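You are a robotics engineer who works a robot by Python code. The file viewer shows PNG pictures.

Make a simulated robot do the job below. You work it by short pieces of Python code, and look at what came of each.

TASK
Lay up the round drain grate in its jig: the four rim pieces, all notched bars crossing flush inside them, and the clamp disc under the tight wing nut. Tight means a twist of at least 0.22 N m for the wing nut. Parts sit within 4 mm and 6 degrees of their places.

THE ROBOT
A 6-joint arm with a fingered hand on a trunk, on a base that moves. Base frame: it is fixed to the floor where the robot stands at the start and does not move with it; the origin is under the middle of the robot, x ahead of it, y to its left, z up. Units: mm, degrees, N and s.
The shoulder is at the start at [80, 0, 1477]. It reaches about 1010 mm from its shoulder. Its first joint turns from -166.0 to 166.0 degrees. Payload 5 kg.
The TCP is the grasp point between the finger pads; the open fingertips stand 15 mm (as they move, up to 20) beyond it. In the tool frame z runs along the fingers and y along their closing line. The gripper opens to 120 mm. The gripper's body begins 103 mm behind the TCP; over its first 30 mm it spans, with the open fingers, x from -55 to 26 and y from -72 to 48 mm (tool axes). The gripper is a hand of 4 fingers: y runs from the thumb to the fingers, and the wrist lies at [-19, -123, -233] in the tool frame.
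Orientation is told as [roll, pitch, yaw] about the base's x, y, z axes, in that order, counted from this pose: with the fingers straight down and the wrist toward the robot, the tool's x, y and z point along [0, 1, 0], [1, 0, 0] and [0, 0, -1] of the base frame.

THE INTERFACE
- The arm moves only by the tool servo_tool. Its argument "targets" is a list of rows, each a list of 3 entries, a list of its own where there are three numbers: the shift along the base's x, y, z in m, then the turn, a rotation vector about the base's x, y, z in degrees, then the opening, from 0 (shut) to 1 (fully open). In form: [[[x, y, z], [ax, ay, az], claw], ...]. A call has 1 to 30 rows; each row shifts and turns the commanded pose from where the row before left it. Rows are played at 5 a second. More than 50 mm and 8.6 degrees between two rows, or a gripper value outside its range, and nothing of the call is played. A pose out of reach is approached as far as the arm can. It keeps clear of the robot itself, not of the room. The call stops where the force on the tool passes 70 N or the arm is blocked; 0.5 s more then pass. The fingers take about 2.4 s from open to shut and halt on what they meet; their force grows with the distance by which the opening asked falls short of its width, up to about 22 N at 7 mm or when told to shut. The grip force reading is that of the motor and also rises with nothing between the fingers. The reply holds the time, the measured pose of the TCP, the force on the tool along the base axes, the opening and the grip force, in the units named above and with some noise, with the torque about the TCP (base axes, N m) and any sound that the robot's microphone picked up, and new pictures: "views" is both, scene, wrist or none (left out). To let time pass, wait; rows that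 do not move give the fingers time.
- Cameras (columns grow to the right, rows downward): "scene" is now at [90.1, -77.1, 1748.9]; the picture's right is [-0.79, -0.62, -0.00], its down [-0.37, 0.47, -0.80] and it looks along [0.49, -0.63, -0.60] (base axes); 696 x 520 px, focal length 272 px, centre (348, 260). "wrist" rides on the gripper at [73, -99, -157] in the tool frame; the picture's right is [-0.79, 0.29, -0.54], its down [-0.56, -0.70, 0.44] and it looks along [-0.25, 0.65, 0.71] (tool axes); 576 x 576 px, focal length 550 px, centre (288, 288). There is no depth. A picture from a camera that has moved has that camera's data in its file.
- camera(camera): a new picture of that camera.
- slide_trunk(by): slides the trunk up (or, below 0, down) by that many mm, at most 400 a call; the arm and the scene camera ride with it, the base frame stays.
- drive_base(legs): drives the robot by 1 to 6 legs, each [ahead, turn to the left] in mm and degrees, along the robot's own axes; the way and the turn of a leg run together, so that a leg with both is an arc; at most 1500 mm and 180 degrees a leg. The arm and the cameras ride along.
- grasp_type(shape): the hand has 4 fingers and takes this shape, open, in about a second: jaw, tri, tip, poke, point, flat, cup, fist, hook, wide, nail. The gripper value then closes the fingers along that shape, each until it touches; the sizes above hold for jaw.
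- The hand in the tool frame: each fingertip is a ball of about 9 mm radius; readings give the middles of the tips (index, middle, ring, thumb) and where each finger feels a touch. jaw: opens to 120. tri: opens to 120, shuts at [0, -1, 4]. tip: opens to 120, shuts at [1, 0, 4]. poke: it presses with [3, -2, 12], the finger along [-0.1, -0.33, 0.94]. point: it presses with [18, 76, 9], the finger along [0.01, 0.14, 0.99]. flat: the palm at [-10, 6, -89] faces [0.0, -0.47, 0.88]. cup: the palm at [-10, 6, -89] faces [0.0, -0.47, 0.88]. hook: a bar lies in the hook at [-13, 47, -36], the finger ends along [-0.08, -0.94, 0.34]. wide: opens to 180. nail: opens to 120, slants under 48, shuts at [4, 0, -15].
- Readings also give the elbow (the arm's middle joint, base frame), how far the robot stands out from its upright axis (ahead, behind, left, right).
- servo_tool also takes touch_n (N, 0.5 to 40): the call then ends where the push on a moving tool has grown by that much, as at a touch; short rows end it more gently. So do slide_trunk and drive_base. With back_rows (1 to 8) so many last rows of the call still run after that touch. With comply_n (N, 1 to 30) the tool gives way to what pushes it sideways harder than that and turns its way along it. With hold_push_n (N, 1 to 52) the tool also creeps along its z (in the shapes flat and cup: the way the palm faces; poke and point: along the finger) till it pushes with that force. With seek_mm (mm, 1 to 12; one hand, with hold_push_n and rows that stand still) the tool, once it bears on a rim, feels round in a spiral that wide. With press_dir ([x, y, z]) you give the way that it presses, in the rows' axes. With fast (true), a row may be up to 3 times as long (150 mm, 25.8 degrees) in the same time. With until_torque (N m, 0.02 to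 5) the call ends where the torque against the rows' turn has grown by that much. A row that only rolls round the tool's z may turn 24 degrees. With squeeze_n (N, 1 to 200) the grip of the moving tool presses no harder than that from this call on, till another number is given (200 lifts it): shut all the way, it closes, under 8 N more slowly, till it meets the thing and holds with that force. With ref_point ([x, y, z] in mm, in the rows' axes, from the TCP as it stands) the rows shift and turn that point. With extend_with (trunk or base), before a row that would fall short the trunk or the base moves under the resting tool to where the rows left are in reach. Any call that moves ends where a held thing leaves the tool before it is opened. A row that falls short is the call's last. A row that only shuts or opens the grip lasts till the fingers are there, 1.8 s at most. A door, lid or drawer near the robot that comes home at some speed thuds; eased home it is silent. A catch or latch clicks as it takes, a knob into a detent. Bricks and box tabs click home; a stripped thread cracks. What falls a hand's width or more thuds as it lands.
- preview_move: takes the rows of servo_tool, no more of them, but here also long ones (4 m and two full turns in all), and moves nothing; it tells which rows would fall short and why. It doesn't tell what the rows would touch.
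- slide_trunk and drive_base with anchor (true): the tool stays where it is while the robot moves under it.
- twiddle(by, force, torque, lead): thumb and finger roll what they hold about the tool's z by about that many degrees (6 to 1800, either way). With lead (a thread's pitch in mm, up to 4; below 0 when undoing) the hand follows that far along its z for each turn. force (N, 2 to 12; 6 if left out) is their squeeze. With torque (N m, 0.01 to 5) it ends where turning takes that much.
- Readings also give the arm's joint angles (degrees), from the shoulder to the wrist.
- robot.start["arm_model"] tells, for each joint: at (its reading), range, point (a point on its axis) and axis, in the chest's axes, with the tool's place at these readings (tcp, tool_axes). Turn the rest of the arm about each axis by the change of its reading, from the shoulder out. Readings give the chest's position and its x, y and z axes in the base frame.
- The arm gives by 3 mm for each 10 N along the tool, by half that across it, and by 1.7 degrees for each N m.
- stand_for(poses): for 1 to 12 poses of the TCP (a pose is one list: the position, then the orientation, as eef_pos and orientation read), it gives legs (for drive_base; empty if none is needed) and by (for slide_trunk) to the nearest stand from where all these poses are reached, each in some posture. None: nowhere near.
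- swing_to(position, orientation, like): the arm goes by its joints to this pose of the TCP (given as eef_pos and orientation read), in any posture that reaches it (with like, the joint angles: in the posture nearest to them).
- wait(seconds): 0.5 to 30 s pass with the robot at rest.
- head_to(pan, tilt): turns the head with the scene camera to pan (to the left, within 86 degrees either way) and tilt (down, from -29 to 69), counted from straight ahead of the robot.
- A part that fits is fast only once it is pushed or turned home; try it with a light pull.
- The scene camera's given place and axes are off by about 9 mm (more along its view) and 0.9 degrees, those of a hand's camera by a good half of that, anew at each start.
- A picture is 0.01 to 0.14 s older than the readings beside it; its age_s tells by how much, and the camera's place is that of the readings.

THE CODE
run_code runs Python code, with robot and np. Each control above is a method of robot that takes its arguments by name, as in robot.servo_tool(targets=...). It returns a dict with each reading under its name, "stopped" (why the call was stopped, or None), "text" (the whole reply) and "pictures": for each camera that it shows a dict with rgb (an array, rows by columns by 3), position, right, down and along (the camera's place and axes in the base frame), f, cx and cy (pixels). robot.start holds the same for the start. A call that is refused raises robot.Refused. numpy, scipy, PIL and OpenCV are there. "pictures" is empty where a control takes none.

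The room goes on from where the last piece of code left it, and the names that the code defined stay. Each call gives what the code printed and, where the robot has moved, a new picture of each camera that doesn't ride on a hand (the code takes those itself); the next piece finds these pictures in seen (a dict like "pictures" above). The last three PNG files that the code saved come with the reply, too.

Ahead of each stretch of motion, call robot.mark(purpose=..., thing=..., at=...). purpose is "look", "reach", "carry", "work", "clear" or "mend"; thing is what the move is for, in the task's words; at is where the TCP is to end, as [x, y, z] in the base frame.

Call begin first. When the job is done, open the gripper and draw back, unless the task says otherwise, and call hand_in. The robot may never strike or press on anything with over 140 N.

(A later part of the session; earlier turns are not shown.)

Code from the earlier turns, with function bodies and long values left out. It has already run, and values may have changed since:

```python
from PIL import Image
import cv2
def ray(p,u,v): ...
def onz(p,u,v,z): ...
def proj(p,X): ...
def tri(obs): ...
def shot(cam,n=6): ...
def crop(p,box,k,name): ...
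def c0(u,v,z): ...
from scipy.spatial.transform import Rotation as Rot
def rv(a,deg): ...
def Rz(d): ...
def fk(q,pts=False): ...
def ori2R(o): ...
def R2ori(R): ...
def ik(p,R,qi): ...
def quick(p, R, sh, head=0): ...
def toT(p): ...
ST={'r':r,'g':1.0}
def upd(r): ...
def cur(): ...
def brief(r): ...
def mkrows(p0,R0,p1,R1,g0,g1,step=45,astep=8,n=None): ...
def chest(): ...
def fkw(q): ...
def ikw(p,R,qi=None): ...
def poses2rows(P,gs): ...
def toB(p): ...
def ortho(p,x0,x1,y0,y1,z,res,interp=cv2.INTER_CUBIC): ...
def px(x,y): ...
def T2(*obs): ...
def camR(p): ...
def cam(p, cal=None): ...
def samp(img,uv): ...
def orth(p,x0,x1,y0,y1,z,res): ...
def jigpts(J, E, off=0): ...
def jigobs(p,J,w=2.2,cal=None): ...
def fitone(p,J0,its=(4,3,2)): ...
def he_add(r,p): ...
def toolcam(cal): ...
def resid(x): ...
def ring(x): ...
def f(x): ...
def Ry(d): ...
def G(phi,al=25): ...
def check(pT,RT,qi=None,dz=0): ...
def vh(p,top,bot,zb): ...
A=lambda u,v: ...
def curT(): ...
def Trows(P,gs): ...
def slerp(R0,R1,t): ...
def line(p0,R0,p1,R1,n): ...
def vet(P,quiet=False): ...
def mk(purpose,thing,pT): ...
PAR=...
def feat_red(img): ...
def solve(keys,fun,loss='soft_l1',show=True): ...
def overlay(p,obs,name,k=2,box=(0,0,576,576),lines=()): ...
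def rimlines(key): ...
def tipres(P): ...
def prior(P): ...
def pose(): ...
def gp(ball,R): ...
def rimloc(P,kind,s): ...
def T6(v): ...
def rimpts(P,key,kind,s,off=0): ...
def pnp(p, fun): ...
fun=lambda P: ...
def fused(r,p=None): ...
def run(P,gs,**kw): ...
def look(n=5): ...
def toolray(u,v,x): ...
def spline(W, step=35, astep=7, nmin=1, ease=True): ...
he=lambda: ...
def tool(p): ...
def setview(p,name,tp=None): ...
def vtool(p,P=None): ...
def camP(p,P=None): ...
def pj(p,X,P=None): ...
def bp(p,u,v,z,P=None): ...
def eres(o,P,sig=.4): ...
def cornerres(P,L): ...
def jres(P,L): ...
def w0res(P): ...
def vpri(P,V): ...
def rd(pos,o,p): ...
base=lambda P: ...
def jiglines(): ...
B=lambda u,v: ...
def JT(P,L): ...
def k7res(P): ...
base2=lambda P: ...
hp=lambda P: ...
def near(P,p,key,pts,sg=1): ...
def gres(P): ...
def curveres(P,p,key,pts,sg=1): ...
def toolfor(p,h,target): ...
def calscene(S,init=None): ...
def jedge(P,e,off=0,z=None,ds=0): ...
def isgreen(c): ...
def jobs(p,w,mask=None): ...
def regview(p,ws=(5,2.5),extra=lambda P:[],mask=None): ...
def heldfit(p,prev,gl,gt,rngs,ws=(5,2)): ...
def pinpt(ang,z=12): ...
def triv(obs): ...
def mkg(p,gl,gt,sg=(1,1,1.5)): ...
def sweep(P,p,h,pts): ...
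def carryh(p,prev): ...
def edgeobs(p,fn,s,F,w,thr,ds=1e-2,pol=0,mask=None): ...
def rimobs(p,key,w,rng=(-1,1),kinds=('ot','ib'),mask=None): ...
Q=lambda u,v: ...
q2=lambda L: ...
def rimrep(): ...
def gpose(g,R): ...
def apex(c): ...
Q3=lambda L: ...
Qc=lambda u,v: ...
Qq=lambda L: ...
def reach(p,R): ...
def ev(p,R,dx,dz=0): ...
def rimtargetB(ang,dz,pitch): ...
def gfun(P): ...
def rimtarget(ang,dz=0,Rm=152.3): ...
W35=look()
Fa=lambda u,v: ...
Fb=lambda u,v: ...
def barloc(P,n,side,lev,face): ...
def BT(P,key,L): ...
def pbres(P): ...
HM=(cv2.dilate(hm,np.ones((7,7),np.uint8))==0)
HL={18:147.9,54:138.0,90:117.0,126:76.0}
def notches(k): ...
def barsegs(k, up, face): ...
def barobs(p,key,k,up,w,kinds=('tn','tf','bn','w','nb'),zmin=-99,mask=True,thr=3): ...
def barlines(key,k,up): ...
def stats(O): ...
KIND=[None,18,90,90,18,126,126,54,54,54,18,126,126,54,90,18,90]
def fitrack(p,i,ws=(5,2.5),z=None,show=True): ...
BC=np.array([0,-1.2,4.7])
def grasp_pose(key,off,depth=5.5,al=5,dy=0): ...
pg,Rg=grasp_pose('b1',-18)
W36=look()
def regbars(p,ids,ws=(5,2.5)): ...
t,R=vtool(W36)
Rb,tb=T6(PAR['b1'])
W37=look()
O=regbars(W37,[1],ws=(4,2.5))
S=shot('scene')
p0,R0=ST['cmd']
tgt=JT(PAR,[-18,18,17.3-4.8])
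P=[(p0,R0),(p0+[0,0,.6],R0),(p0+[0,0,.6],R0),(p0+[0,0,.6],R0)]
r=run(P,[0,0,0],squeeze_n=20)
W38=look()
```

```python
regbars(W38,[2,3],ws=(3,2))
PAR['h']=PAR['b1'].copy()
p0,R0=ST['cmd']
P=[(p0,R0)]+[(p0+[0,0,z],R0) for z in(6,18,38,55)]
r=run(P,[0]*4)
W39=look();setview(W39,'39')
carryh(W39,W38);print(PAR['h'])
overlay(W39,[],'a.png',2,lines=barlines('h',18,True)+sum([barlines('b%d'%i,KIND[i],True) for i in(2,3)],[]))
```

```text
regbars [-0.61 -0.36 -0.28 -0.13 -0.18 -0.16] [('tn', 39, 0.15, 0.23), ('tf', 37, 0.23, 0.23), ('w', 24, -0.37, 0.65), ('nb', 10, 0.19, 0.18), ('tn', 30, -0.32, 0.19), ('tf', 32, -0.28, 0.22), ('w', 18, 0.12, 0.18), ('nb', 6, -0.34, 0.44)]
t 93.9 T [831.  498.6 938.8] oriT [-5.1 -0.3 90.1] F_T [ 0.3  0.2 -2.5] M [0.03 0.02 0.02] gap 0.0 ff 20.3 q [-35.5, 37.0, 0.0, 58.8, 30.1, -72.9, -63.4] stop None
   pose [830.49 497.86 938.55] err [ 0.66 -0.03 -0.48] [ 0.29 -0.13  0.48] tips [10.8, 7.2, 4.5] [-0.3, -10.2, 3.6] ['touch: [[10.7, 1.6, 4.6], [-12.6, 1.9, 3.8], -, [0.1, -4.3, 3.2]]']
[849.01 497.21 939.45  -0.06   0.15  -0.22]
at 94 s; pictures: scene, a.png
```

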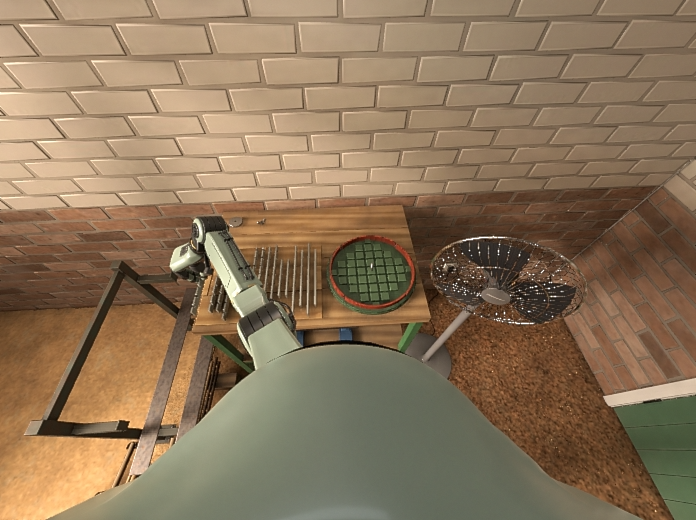

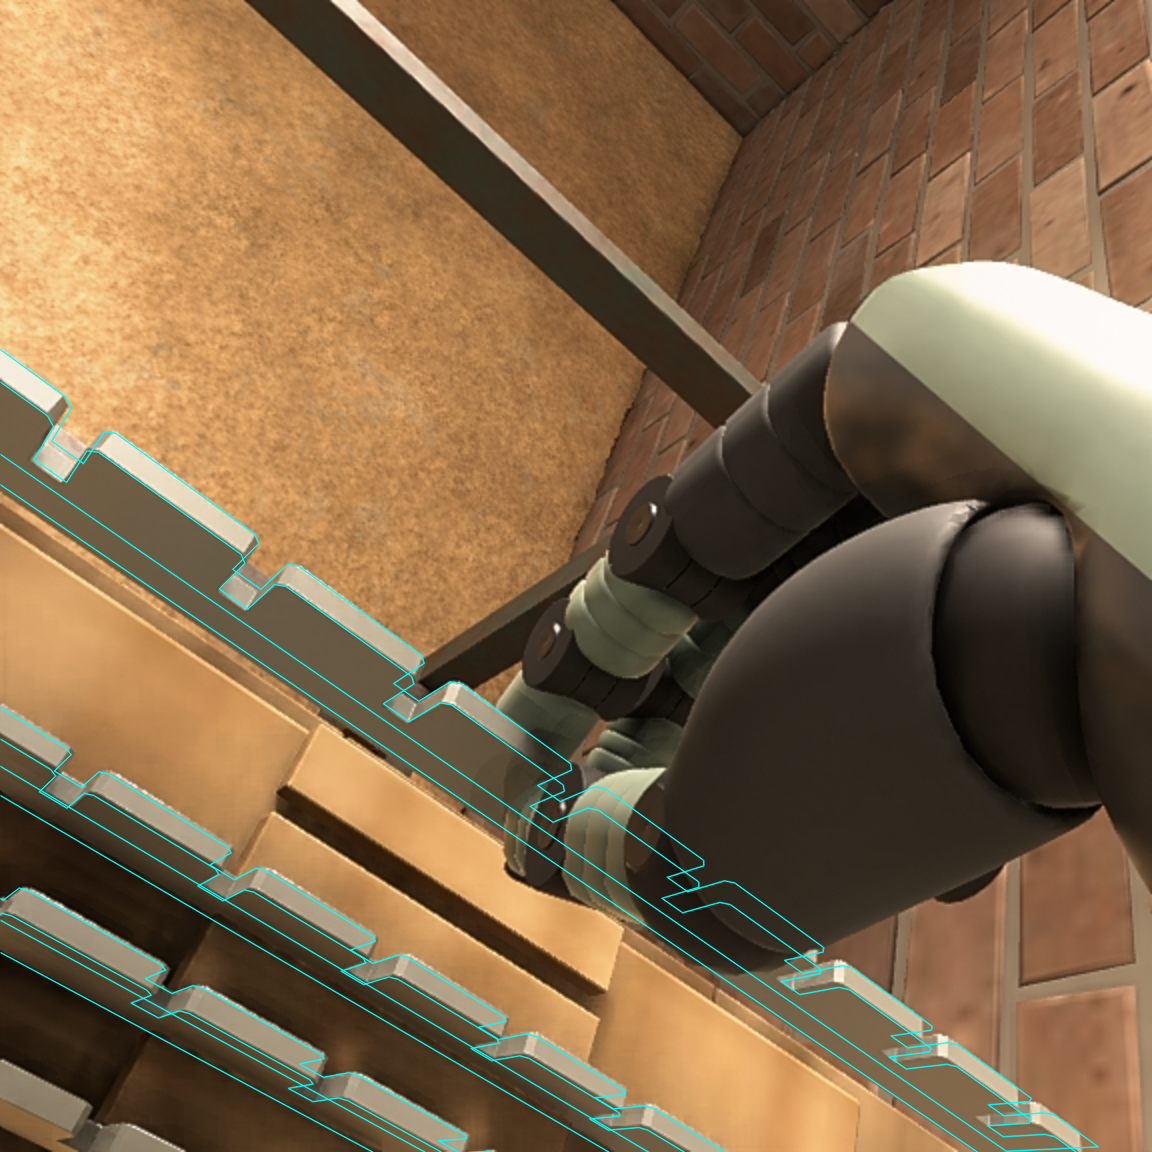

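```python
def fith(p,k,up,ws=(5,2.5),sp=(.7,.7,.7),sr=(2,1.5,1.5),kinds=('tn','tf','w','nb','bn'),show=True,zmin=-99):
    h0=PAR['h'].copy();t,R=vtool(p);Rh0,th0=T6(h0);gl=Rh0.T@(t+R@BC-th0)
    def pri(P):
        Rh,th_=T6(P['h']);return [(Rh.T@(t+R@BC-th_)-gl)/sp,(P['h'][3:]-h0[3:])/sr]
    for w in ws:
        O=barobs(p,'h',k,up,w,kinds,zmin=zmin)
        solve(['h'],lambda P:[eres(o,P) for o in O]+pri(P),show=False)
    if show:
        Rh,th_=T6(PAR['h']);print('h',PAR['h'],'d',PAR['h']-h0,'grip in bar',Rh.T@(t+R@BC-th_),stats(O))
    return O
O=fith(W39,18,True,kinds=('tn','tf','w','nb'))
def jt6(x,y,top,ry=0,dyaw=0): return np.r_[JT(PAR,[x,y,0])[:2],top,0,ry,PAR['J'][3]+dyaw]
# far end (+x) low: positive ry lowers +x
tg=jt6(-1.5,18,888.6+25+8,ry=1.5)
pt,Rt=toolfor(W39,PAR['h'],tg);print(pt,R2ori(Rt))
p0,R0=vtool(W39)
P=spline([(p0,R0),(pt+[0,40,14],Rt),(pt,Rt)],step=45)
vet(P);print(len(P))
for phi in(90,-90):
    for i in(3,4,5,6,7,8):
        b=PAR['b%d'%i];R=G(phi,5);q,e,m,c,el=check(gp(b[:3]-[0,0,5],R),R,[-20,30,0,50,30,-60,-60] if phi>0 else [-10,30,0,50,-30,-60,90]);print(phi,i,np.round(q),round(e,1),round(m))
```

```text
h [848.93 497.26 939.79  -3.32   0.34  -0.05] d [-0.08  0.05  0.34 -3.26  0.19  0.17] grip in bar [-17.98  -0.25  -6.07] [('tn', 42, -0.03, 0.16), ('tf', 42, -0.0, 0.22), ('w', 20, -0.01, 0.47), ('nb', 8, -0.24, 0.28)]
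[841.41 -66.96 920.76] [-3.97 -3.61 89.69]
vet: joint margin 8 fan 33 ikerr 0.0
15
90 3 [-31.  36.   0.  51.  33. -68. -72.] 0.0 47
90 4 [-29.  34.   0.  55.  33. -71. -73.] 0.0 44
90 5 [-26.  32.   0.  59.  34. -74. -74.] 0.0 41
90 6 [-24.  30.   0.  62.  34. -76. -75.] 0.0 39
90 7 [-22.  29.   0.  64.  34. -78. -77.] 0.0 37
90 8 [-19.  27.   0.  66.  35. -80. -78.] 0.0 35
-90 3 [-47.  59.   0.  12. -23. -92. 134.] 62.9 10
-90 4 [-46.  58.   0.  12. -24. -93. 133.] 51.3 10
-90 5 [-44.  58.   0.  12. -24. -93. 132.] 40.0 10
-90 6 [-43.  57.   0.  12. -25. -93. 131.] 29.0 10
-90 7 [-41.  57.   0.  12. -26. -94. 129.] 18.4 10
-90 8 [-40.  56.   0.  12. -27. -94. 128.] 8.3 10
at 94 s; pictures: none, as the robot has not moved
```

```python
O=fith(W39,18,True,ws=(3,2))
pt,Rt=toolfor(W39,PAR['h'],tg);print(pt,R2ori(Rt))
p0,R0=vtool(W39)
P=spline([(p0,R0),(pt+[0,40,14],Rt),(pt,Rt)],step=45)
vet(P)
r=run(P,[0]*(len(P)-1))
W40=look();setview(W40,'40')
carryh(W40,W39);print(PAR['h'])
overlay(W40,[],'a.png',2,lines=barlines('h',18,True)+jiglines())
Image.fromarray(W40['rgb']).resize((1152,1152),Image.BICUBIC).save('b.png')
```

```text
h [848.91 497.07 940.13  -2.79   0.3   -0.03] d [-0.02 -0.19  0.33  0.53 -0.03  0.02] grip in bar [-17.96  -0.09  -6.38] [('tn', 40, -0.09, 0.23), ('tf', 41, -0.15, 0.31), ('w', 21, -0.04, 0.37), ('nb', 7, -0.35, 0.21), ('bn', 62, 0.01, 0.37)]
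[841.43 -66.76 920.44] [-3.93 -3.08 89.68]
vet: joint margin 8 fan 35 ikerr 0.0
t 97.2 T [842.5 -67.7 919.7] oriT [-4.1 -3.1 89.4] F_T [ 0.1  0.2 -1.5] M [-0.01  0.08 -0.02] gap 0.0 ff 19.5 q [21.1, 33.1, 0.0, 61.5, 39.4, -106.1, -108.4] stop None
   pose [841.65 -67.63 919.76] err [ 0.22 -0.87 -0.69] [ 0.03 -0.14 -0.27] tips [10.8, 7.2, 4.5] [-0.3, -10.2, 3.6] ['touch: [[11.3, 1.9, 3.9], [-11.6, 2.2, 4.4], -, [0.1, -3.3, 3.5]]']
[860.08 -68.69 920.96   0.03   1.36  -0.65]
at 97 s; pictures: scene, a.png, b.png
```

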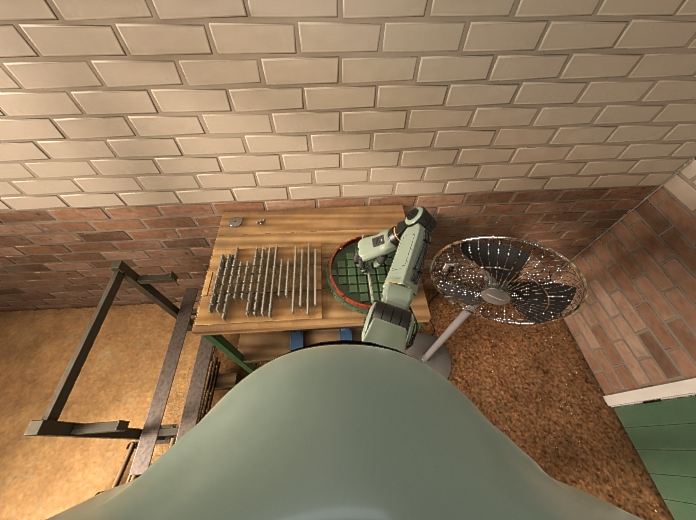

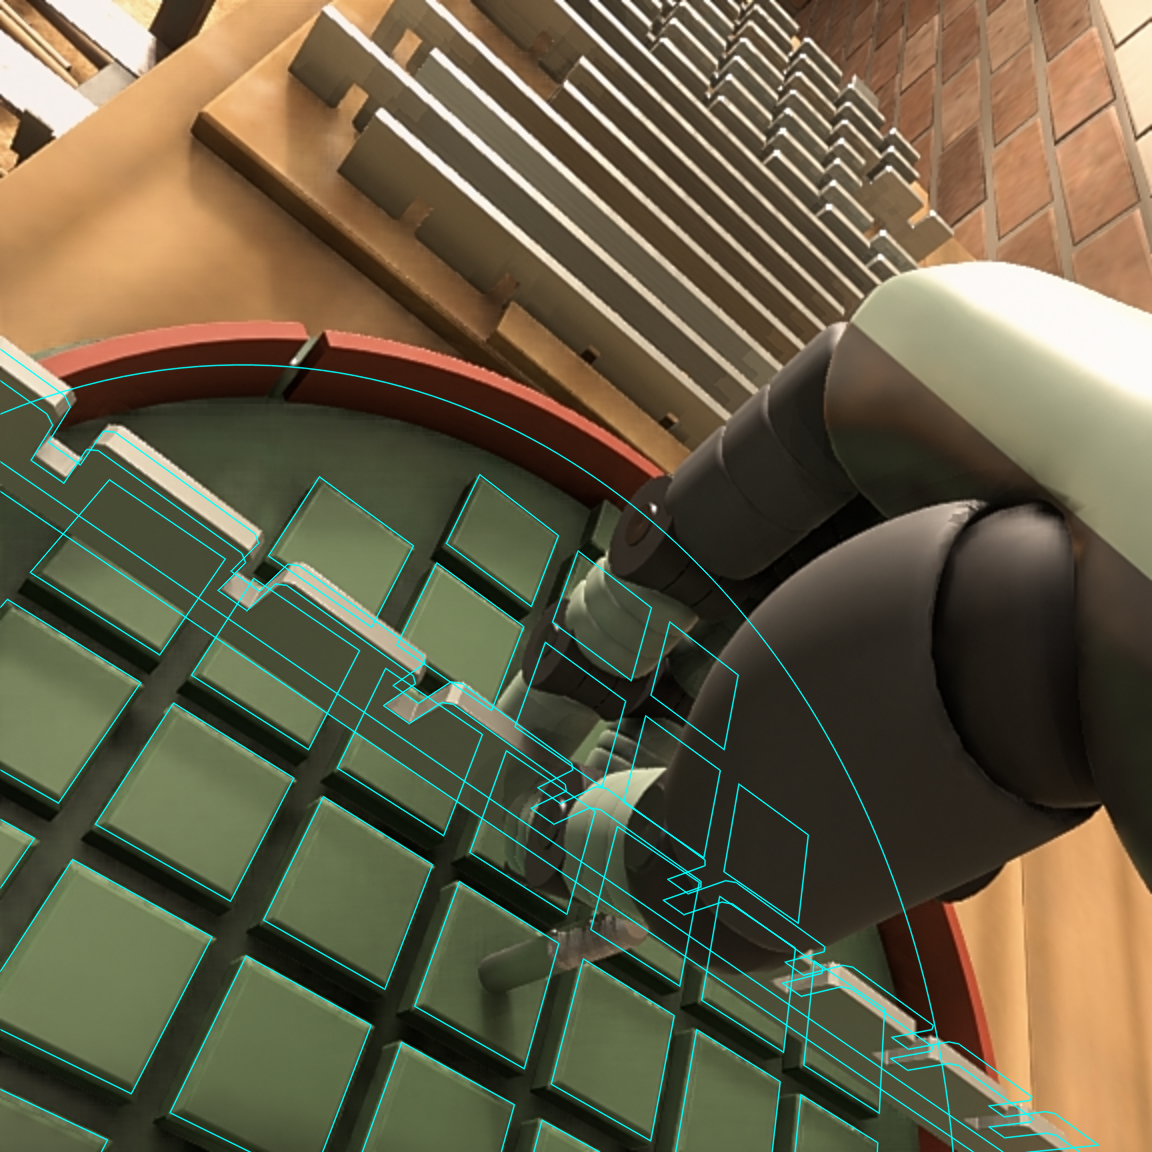

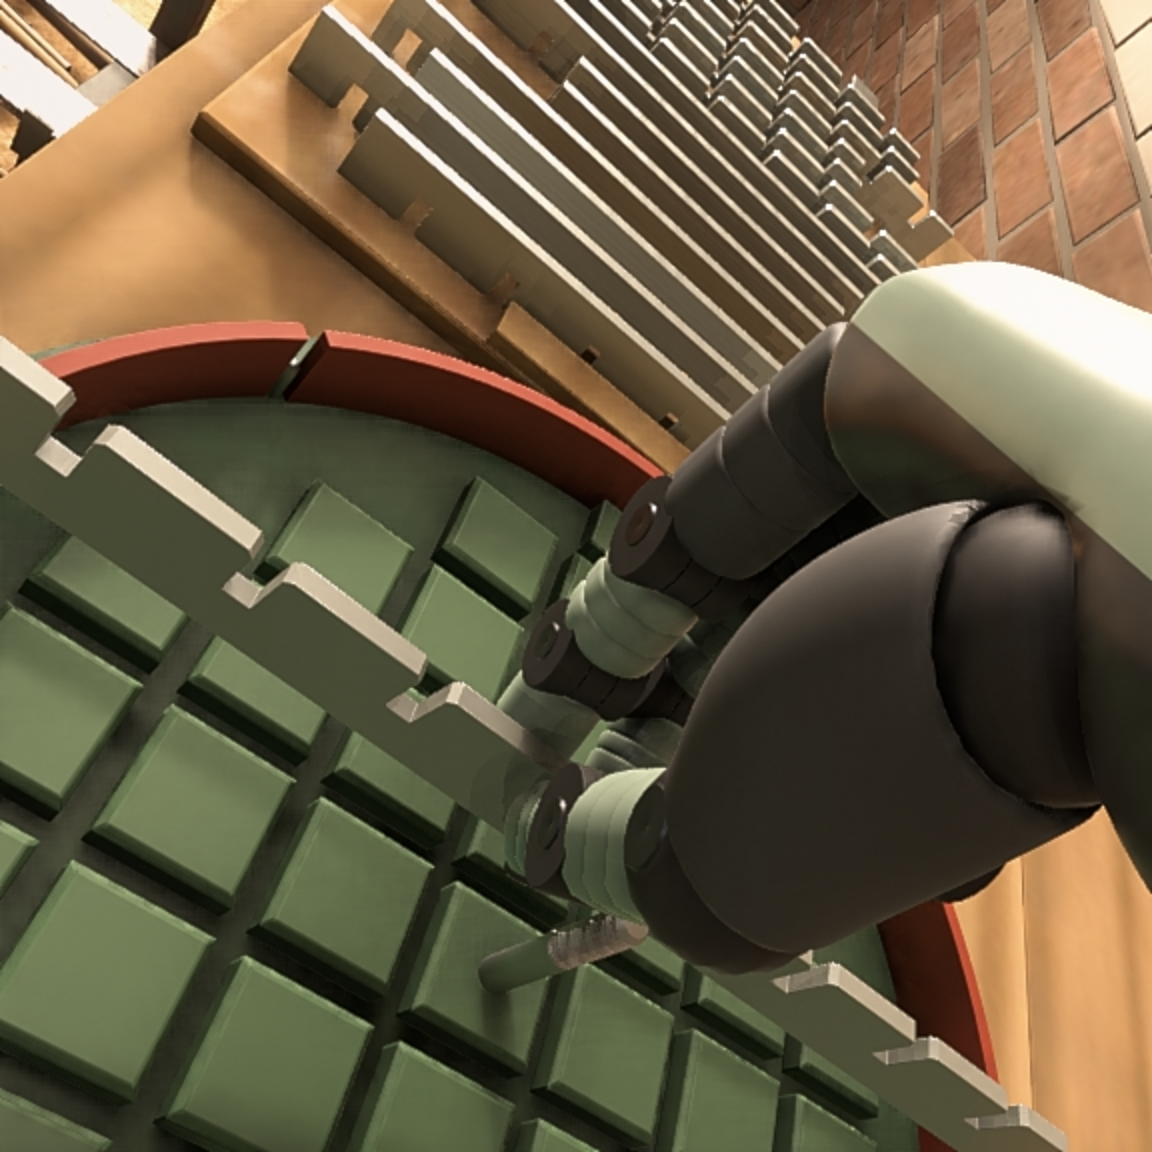

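```python
def barmask(p,keys,pad=6):
    M=np.ones((576,576),np.uint8)
    Rc,oc=camP(p)
    for key,k in keys:
        xs=np.linspace(-HL[k],HL[k],25)
        for a,b in zip(xs[:-1],xs[1:]):
            X=BT(PAR,key,[[x,y,z] for x in(a,b) for y in(-2.5,2.5) for z in(0,-25)])
            if (((X-oc)@Rc)[:,2]<30).any(): continue
            cv2.fillConvexPoly(M,cv2.convexHull(np.round(pj(p,X)).astype(np.int32)),0)
    return cv2.erode(M,np.ones((2*pad+1,2*pad+1),np.uint8))>0
def JL(v): # bar pose in jig frame
    J=PAR['J'];return np.r_[Rz(-J[3])@(v[:3]-[J[0],J[1],0]),v[3],v[4],v[5]-J[3]]
PLACED=[]
def jigfit(p,prev,k,up,sr=(2,2.5,1.5),ws=(7,3,2),kinds=('tn','tf','w','nb','bn'),zmin=-99):
    h=PAR['h'].copy();carryh(p,prev)
    regview(p,mask=barmask(p,[('h',k)]+PLACED)&(HM>0))
    PAR['h']=h;carryh(p,prev)
    O=fith(p,k,up,ws=ws,sr=sr,kinds=kinds,zmin=zmin);print('in jig',JL(PAR['h']));return O
PAR['h']=np.array([848.91,497.07,940.13,-2.79,0.3,-0.03])
O=jigfit(W40,W39,18,True)
overlay(W40,O+W40['jo'],'a.png',2,lines=barlines('h',18,True))
```

```text
reg [-0.35  0.19 -0.38  0.01  0.03 -0.03] [(114, 0.13, 0.52), (95, -0.12, 1.0)]
h [860.07 -68.66 920.22  -0.76   2.7   -0.65] d [ 0.34 -0.15 -0.35 -0.8   1.31  0.03] grip in bar [-18.17   0.15  -6.45] [('tn', 39, -0.09, 0.18), ('tf', 40, 0.09, 0.31), ('w', 22, -0.08, 0.54), ('nb', 7, -0.55, 0.14), ('bn', 69, 0.08, 0.32)]
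in jig [ -1.29  17.07 920.22  -0.76   2.7   -0.27]
at 97 s; pictures: a.png
```

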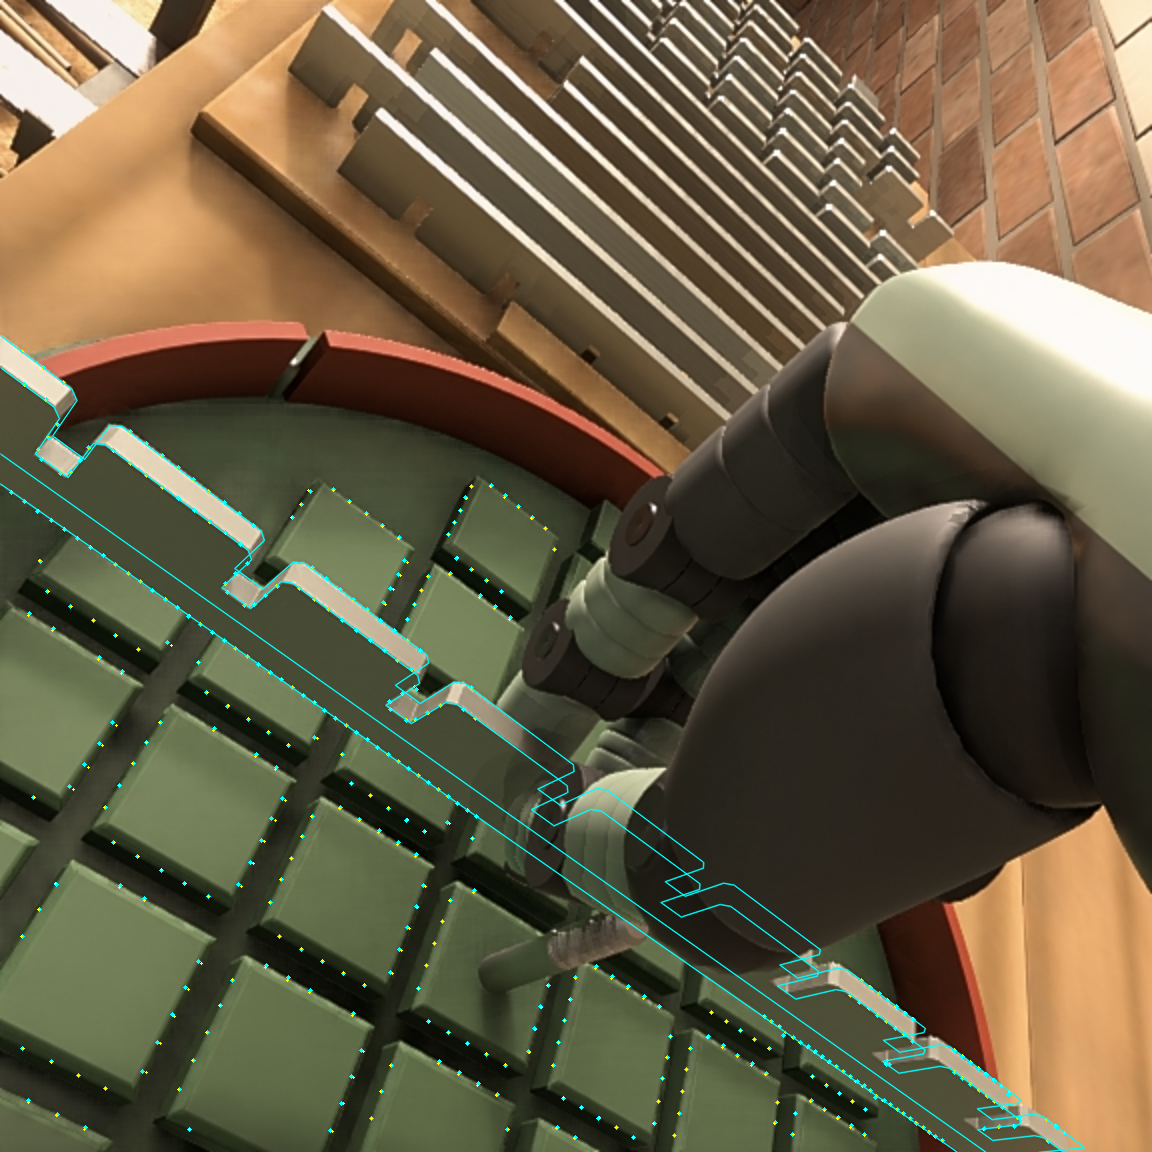

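```python
overlay(W40,O,'a.png',6,box=(370,440,576,576),lines=barlines('h',18,True))
crop(W40,(370,440,576,576),6,'b.png')
overlay(W39,[],'c.png',6,box=(370,440,576,576),lines=[])
```

```text
at 97 s; pictures: a.png, b.png, c.png
```

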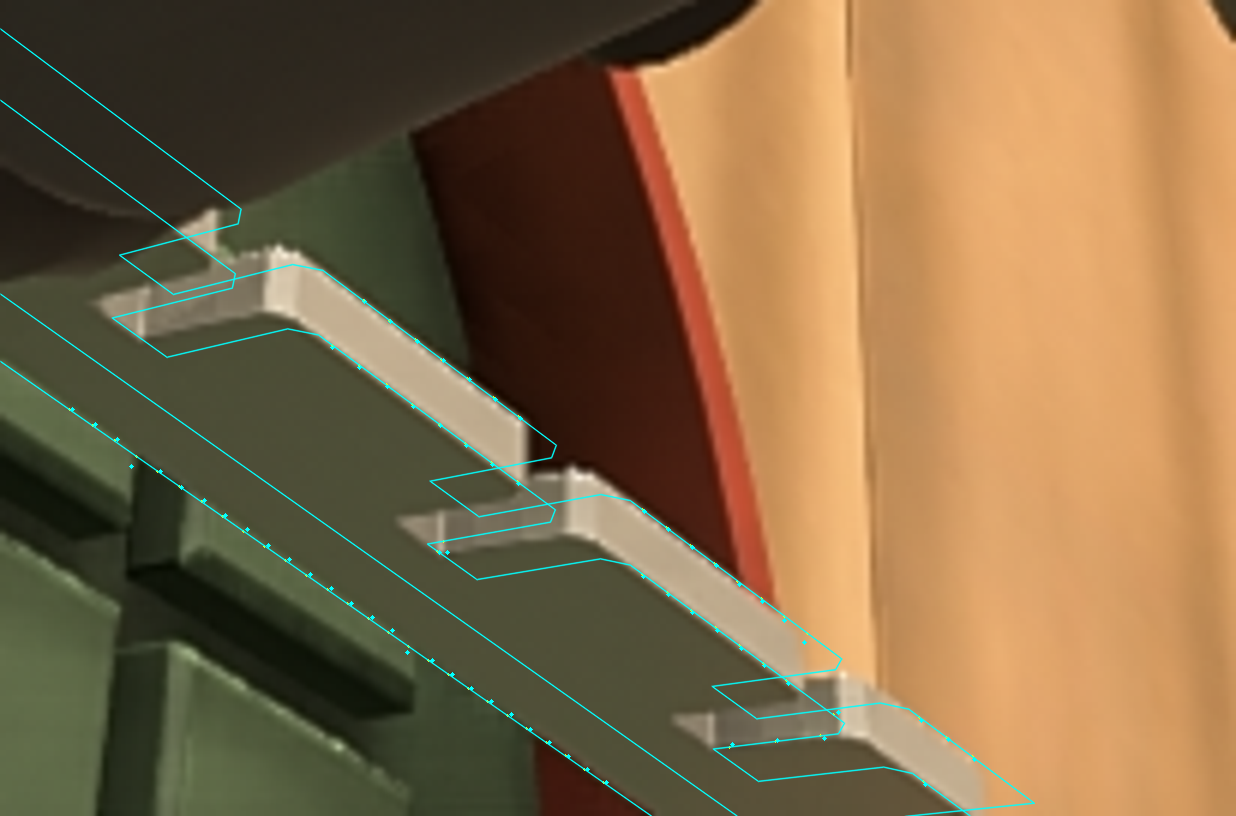

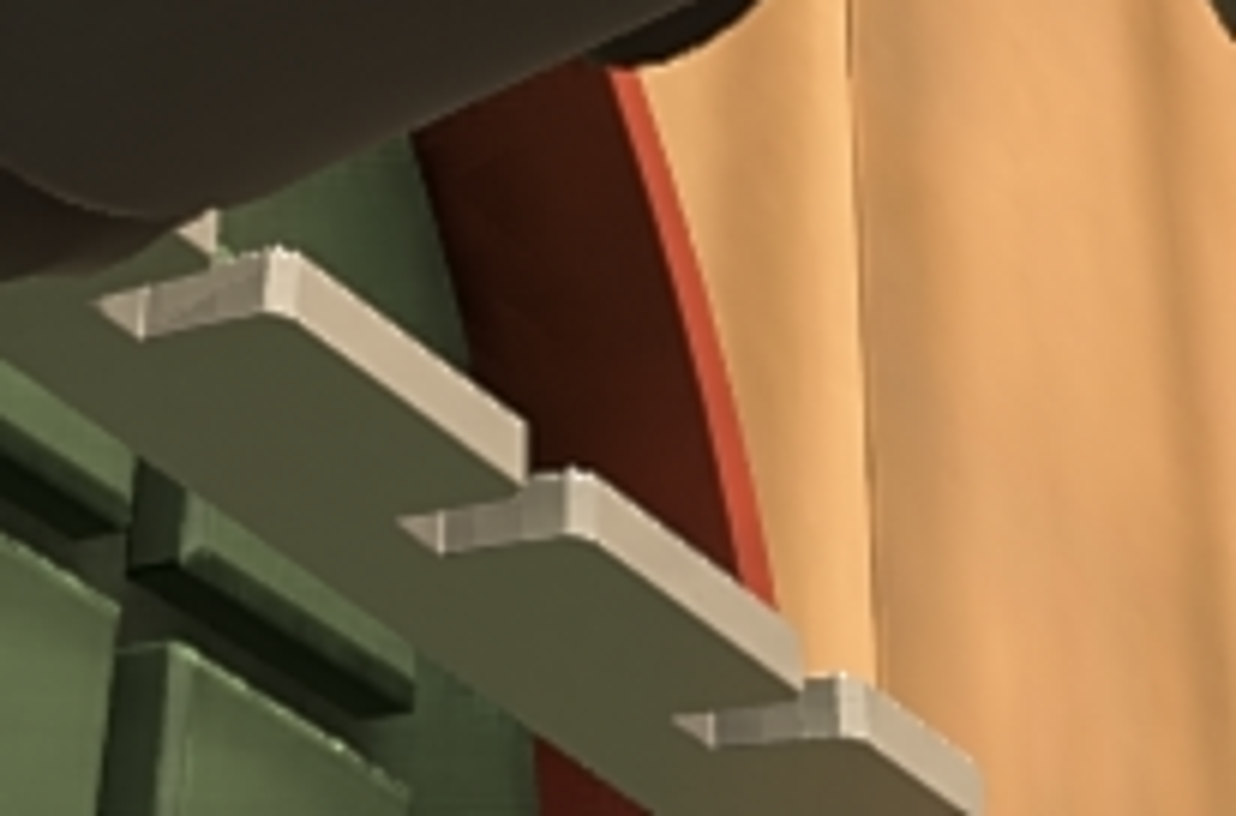

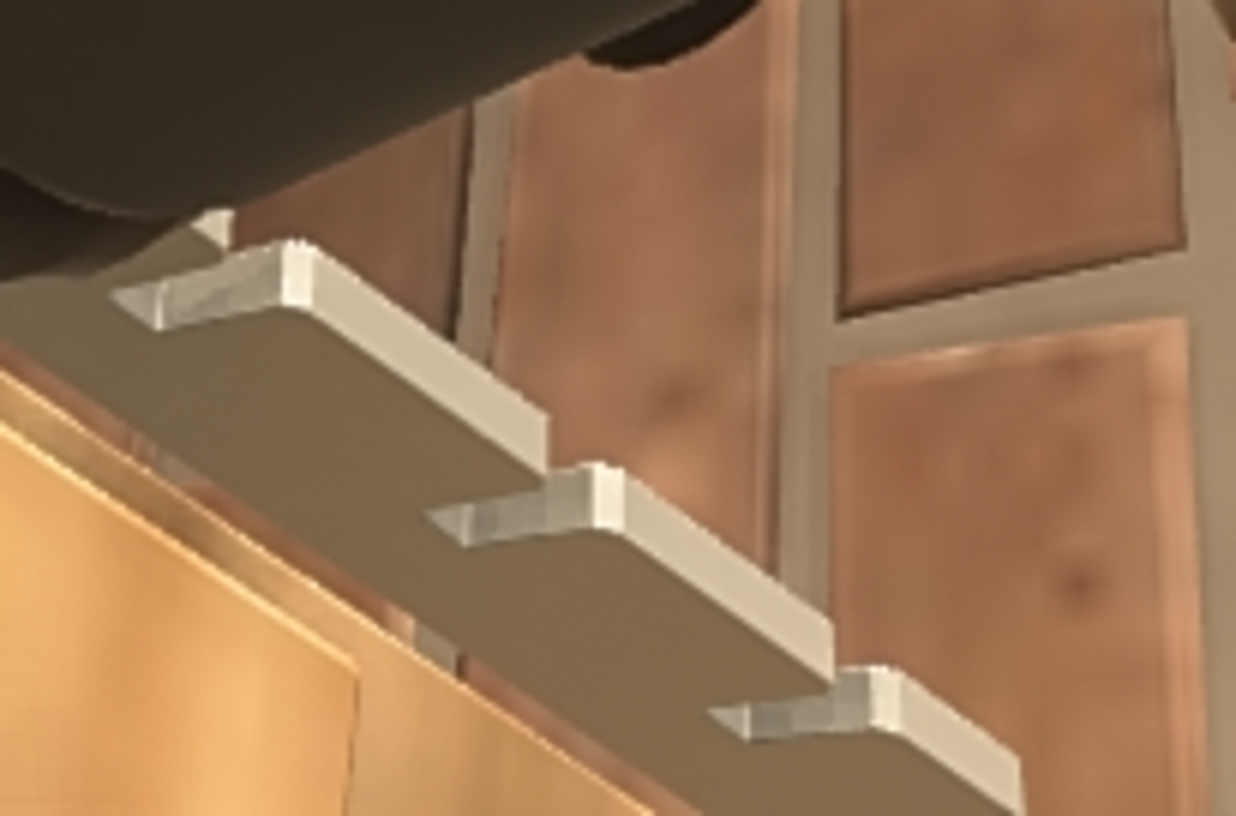

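```python
pts=np.array([[57,-2.45,-12.5],[51,-2.45,-12.5],[93,-2.45,-12.5],[87,-2.45,-12.5],[129,-2.45,-12.5],[123,-2.45,-12.5]])
uv=np.array([[141,338],[92,303],[442,553],[397,521],[712,747],[670,720]])/6+[370,440]
print(pj(W40,BT(PAR,'h',pts))-uv)
h0=PAR['h'].copy()
for w in(3,2):
    O=barobs(W40,'h',18,True,w,('tn','tf','w','nb','bn'))
    O=[o for o in O]
    for o in O:
        if o['kind'] in('w','nb'):
            k=o['uv'][:,0]<350
            for key in('s','uv','n'):o[key]=o[key][k]
    solve(['h'],lambda P:[eres(o,P) for o in O]+[(pj(W40,BT(P,'h',pts),P)-uv)/.5,(P['h']-h0)/[2,2,2,3,3,3]])
print(pj(W40,BT(PAR,'h',pts))-uv,stats(O),JL(PAR['h']))
t,R=vtool(W40);Rh,th_=T6(PAR['h']);print(Rh.T@(t+R@BC-th_))
overlay(W40,O,'a.png',2,lines=barlines('h',18,True))
overlay(W40,O,'b.png',5,box=(0,160,260,400),lines=barlines('h',18,True))
```

```text
[[4.33 3.21]
 [3.37 2.5 ]
 [5.83 4.43]
 [5.07 3.84]
 [7.74 5.73]
 [7.22 4.84]]
h [860.14 -67.59 918.79  -0.92   3.82   0.18] +- [0.08 0.18 0.24 0.25 0.11 0.08]
cost 12.945363401531305 188
h [860.14 -67.6  918.79  -0.91   3.82   0.18] +- [0.08 0.19 0.24 0.25 0.11 0.08]
cost 11.383824909460062 197
[[ 0.21  0.14]
 [-0.49 -0.38]
 [ 0.12  0.19]
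 [-0.37 -0.21]
 [ 0.36  0.26]
 [ 0.12 -0.42]] [('tn', 43, -0.04, 0.1), ('tf', 43, 0.26, 0.14), ('w', 18, -0.05, 0.34), ('nb', 6, -0.47, 0.11), ('bn', 69, 0.12, 0.11)] [ -1.23  18.14 918.79  -0.91   3.82   0.56]
[-18.21  -0.65  -5.4 ]
at 97 s; pictures: a.png, b.png
```

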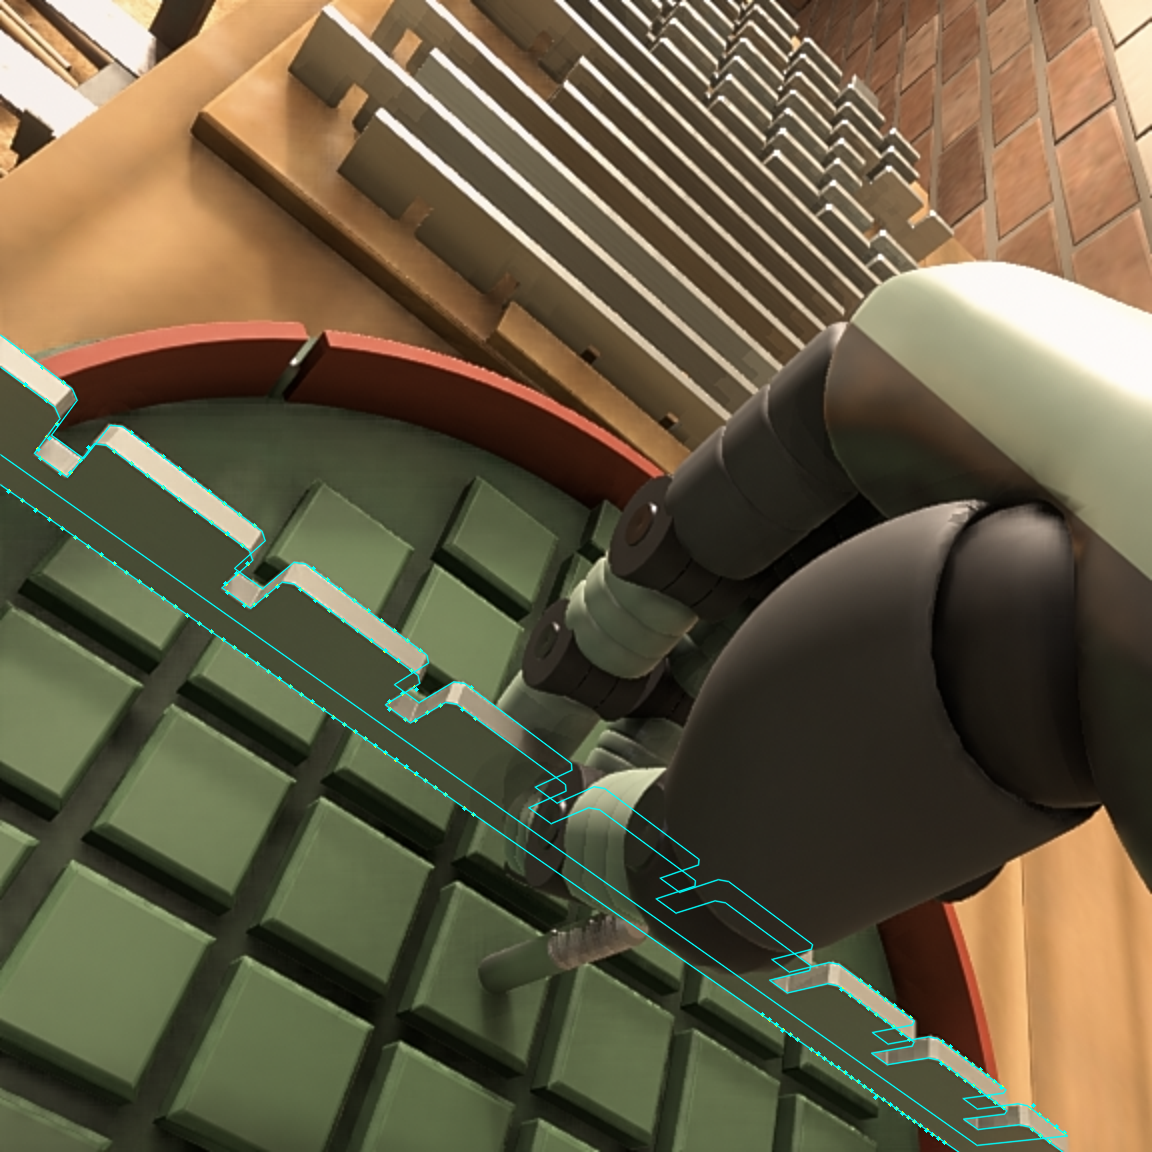

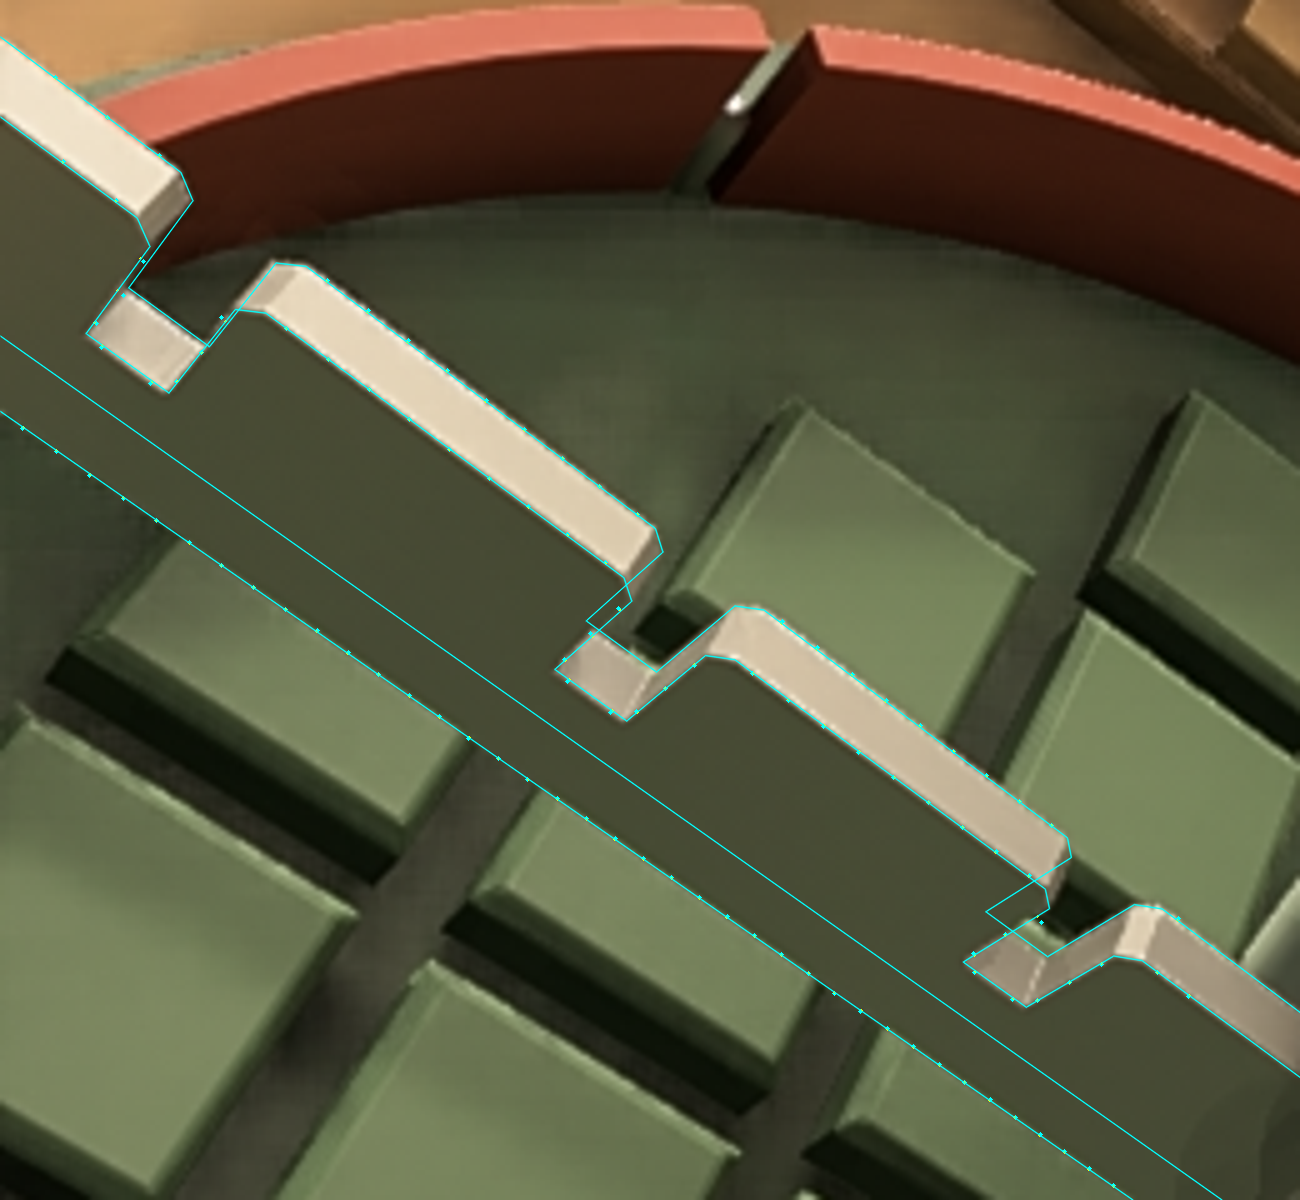

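```python
def fith(p,k,up,ws=(3,2),sp=(1,.8,1.2),sr=(2,3,1.5),kinds=('tn','tf','w','nb','bn'),show=True,zmin=-99,drys=(-2,-1,0,1,2,3),key='h'):
    h0=PAR[key].copy();t,R=vtool(p);Rh0,th0=T6(h0);g=t+R@BC;gl=Rh0.T@(g-th0)
    def pri(P):
        Rh,th_=T6(P[key]);return [(Rh.T@(g-th_)-gl)/sp,(P[key][3:]-h0[3:])/sr]
    best=None
    for d in drys:
        h=h0.copy();Rn=Rh0@Rot.from_rotvec([0,np.radians(d),0]).as_matrix();h[4]+=d;Rn,_=T6(h);h[:3]=g-Rn@gl;PAR[key]=h
        for w in (4,)+tuple(ws):
            O=barobs(p,key,k,up,w,kinds,zmin=zmin)
            solve([key],lambda P:[eres(o,P) for o in O]+pri(P),show=False)
        sc=sum(np.exp(-.5*(((pj(p,o['fn'](PAR,o['s']))-o['uv'])*o['n']).sum(1)/.5)**2).sum()*(3 if o['kind'] in('w','nb','e') else 1) for o in O if len(o['s']))-.5*sum((x**2).sum() for x in pri(PAR))
        if best is None or sc>best[0]:best=(sc,PAR[key].copy(),O)
    PAR[key]=best[1];O=best[2]
    if show:
        Rh,th_=T6(PAR[key]);print('h',PAR[key],'d',PAR[key]-h0,'grip in bar',Rh.T@(g-th_),'sc %.0f'%best[0],stats(O))
    return O
O=fith(W40,18,True,drys=(-1,0,1))
h=PAR['h'].copy()
WP=[jt6(1.3,18,911.2,1.5),jt6(1.1,18,907.5,1.2),jt6(.4,18,897,0),jt6(0,18,892,-.3),jt6(0,18,888,-.4)]
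P=[vtool(W40)]+[toolfor(W40,h,w) for w in WP]
vet(P)
r=run(P,[0]*5,touch_n=5)
W41=look();setview(W41,'41')
O=jigfit(W41,W40,18,True,ws=(3,2),kinds=('tn','tf','w','nb'))
overlay(W41,O+W41['jo'],'a.png',2,lines=barlines('h',18,True))
```

```text
h [860.15 -67.56 918.74  -0.92   3.8    0.17] d [ 0.    0.04 -0.05 -0.01 -0.02 -0.01] grip in bar [-18.22  -0.69  -5.34] sc 235 [('tn', 43, -0.04, 0.08), ('tf', 43, 0.26, 0.14), ('w', 30, -0.03, 0.24), ('nb', 10, -0.36, 0.17), ('bn', 69, 0.12, 0.11)]
vet: joint margin 9 fan 9 ikerr 0.0
t 99.4 T [843.8 -66.3 889.1] oriT [-8.2 -4.1 89.2] F_T [-0.1  0.3 -2.7] M [ 0.03  0.05 -0.02] gap 0.0 ff 20.0 q [22.0, 31.0, 0.0, 59.6, 40.8, -100.5, -113.6] stop stopped in row 5: the force on the tool changed by as much as was asked; the commanded pose now lies on the row's line, as far along as the tool got
   pose [843.24 -66.43 889.25] err [0.72 1.   1.99] [-0.03 -0.05  0.12] tips [10.8, 7.2, 4.5] [-0.3, -10.2, 3.6] ['touch: [[11.5, 2.3, 5.2], [-12.2, 1.7, 3.9], -, [0.1, -3.6, 3.6]]', "stopped in row 5: the force on the tool changed by as much as was asked; the commanded pose now lies on the row's line, as far along as the tool got"]
reg [-0.27 -0.34 -0.56 -0.06 -0.03  0.02] [(95, -0.02, 0.25), (84, -0.26, 1.23)]
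h [861.84 -66.97 889.18  -0.88  -0.15  -0.19] d [ 0.03  0.07 -0.27 -0.79  0.33  0.06] grip in bar [-18.22  -0.67  -5.18] sc 174 [('tn', 43, -0.07, 0.1), ('tf', 43, 0.37, 0.17), ('w', 30, -0.05, 0.31), ('nb', 10, -0.22, 0.05)]
in jig [  0.47  18.78 889.18  -0.88  -0.15   0.19]
at 99 s; pictures: scene, a.png
```

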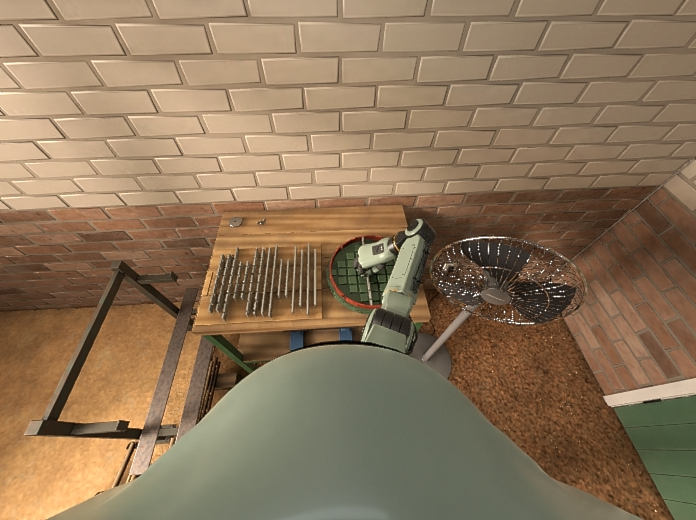

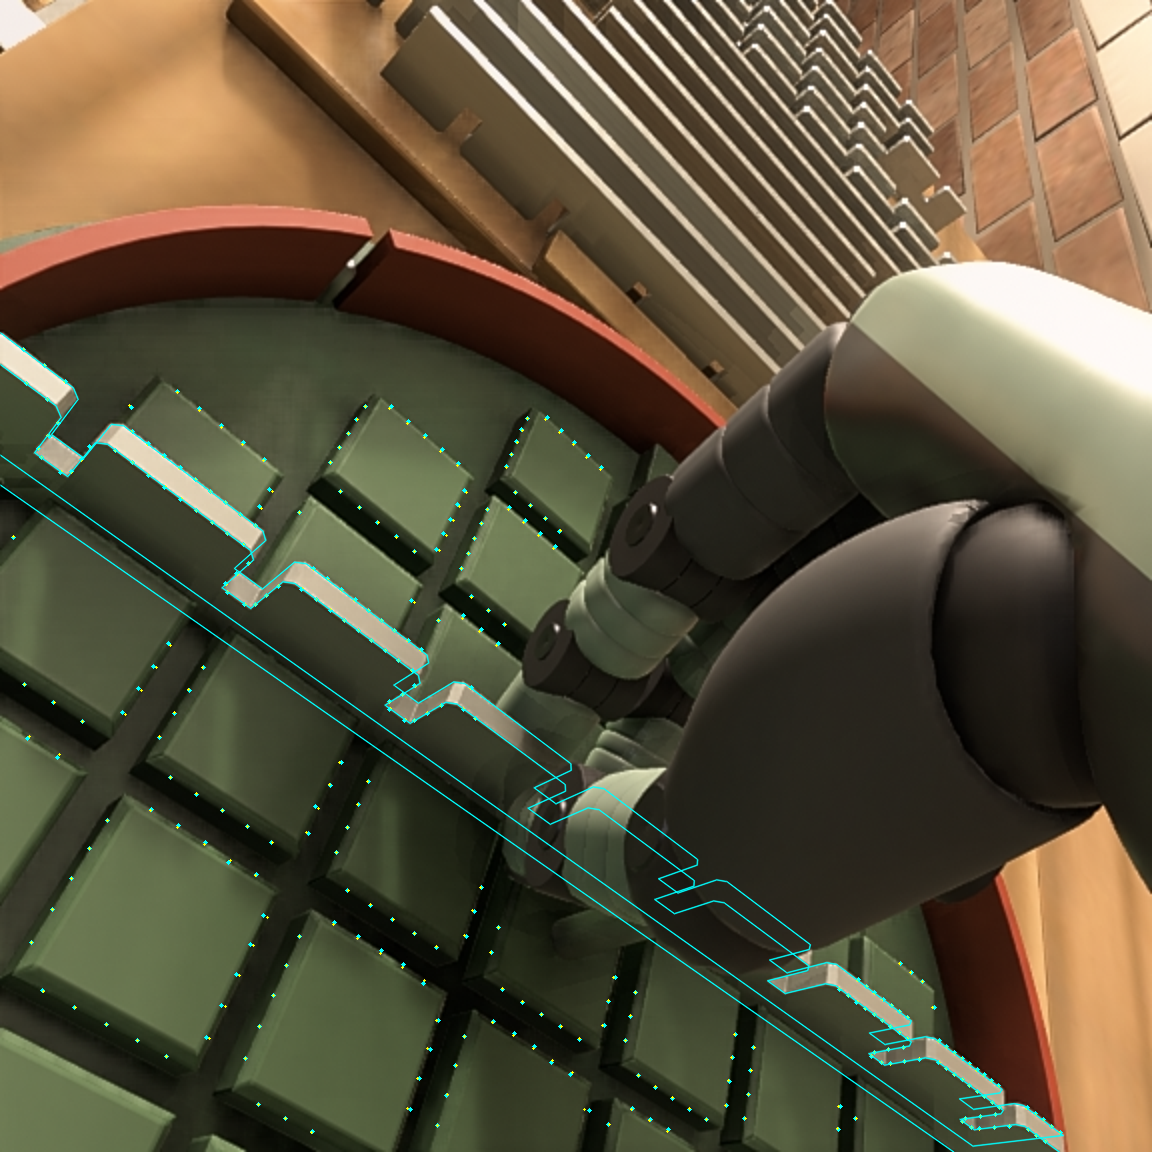

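```python
PAR['L18']=jt6(.4,18,888.7);PLACED.append(('L18',18))
VN=[41]
def newview():
    VN[0]+=1;W=look();setview(W,str(VN[0]));globals()['W%d'%VN[0]]=W;return W
def safe(P,fan=8,mar=3):
    m,c,e=vet(P);assert m>mar and c>fan and e<1,(m,c,e)
def NAME(i): return ('lower' if i<=8 else 'upper')+' notched bar %d'%i
def to_rack(i,off=0,al=3,zt=916,via=None,g=.08,rise=(10,),fan=8,hov=22,go=True):
    p0,R0=vtool(ST['w'])
    pg,Rg=grasp_pose('b%d'%i,off,4.5,al,.7);ph=pg+[0,0,hov]
    up=np.r_[p0[:2],max(zt-8,p0[2]+20)]
    W=[(p0+[0,0,rise[0]],R0),(up,R0)]+(via or [])+[(ph+[0,-45,max(zt-ph[2],8)],Rg),(ph,Rg)]
    S=spline(W,step=46,astep=8)
    safe([(p0,R0)]+S,fan)
    if not go: print(len(S));return
    mk('clear',NAME(i-1),W[0][0])
    run([(p0,R0),(p0,R0),S[0]],[g,g]) if len(S)>28 else None
    mk('reach',NAME(i),pg)
    if len(S)>28: r=run(S,[g]*(len(S)-1))
    else: r=run([(p0,R0),(p0,R0)]+S,[g]*(len(S)+1))
    return r
to_rack(2,go=False)
```

```text
vet: joint margin 12 fan 11 ikerr 0.0
15
at 99 s; pictures: none, as the robot has not moved
```

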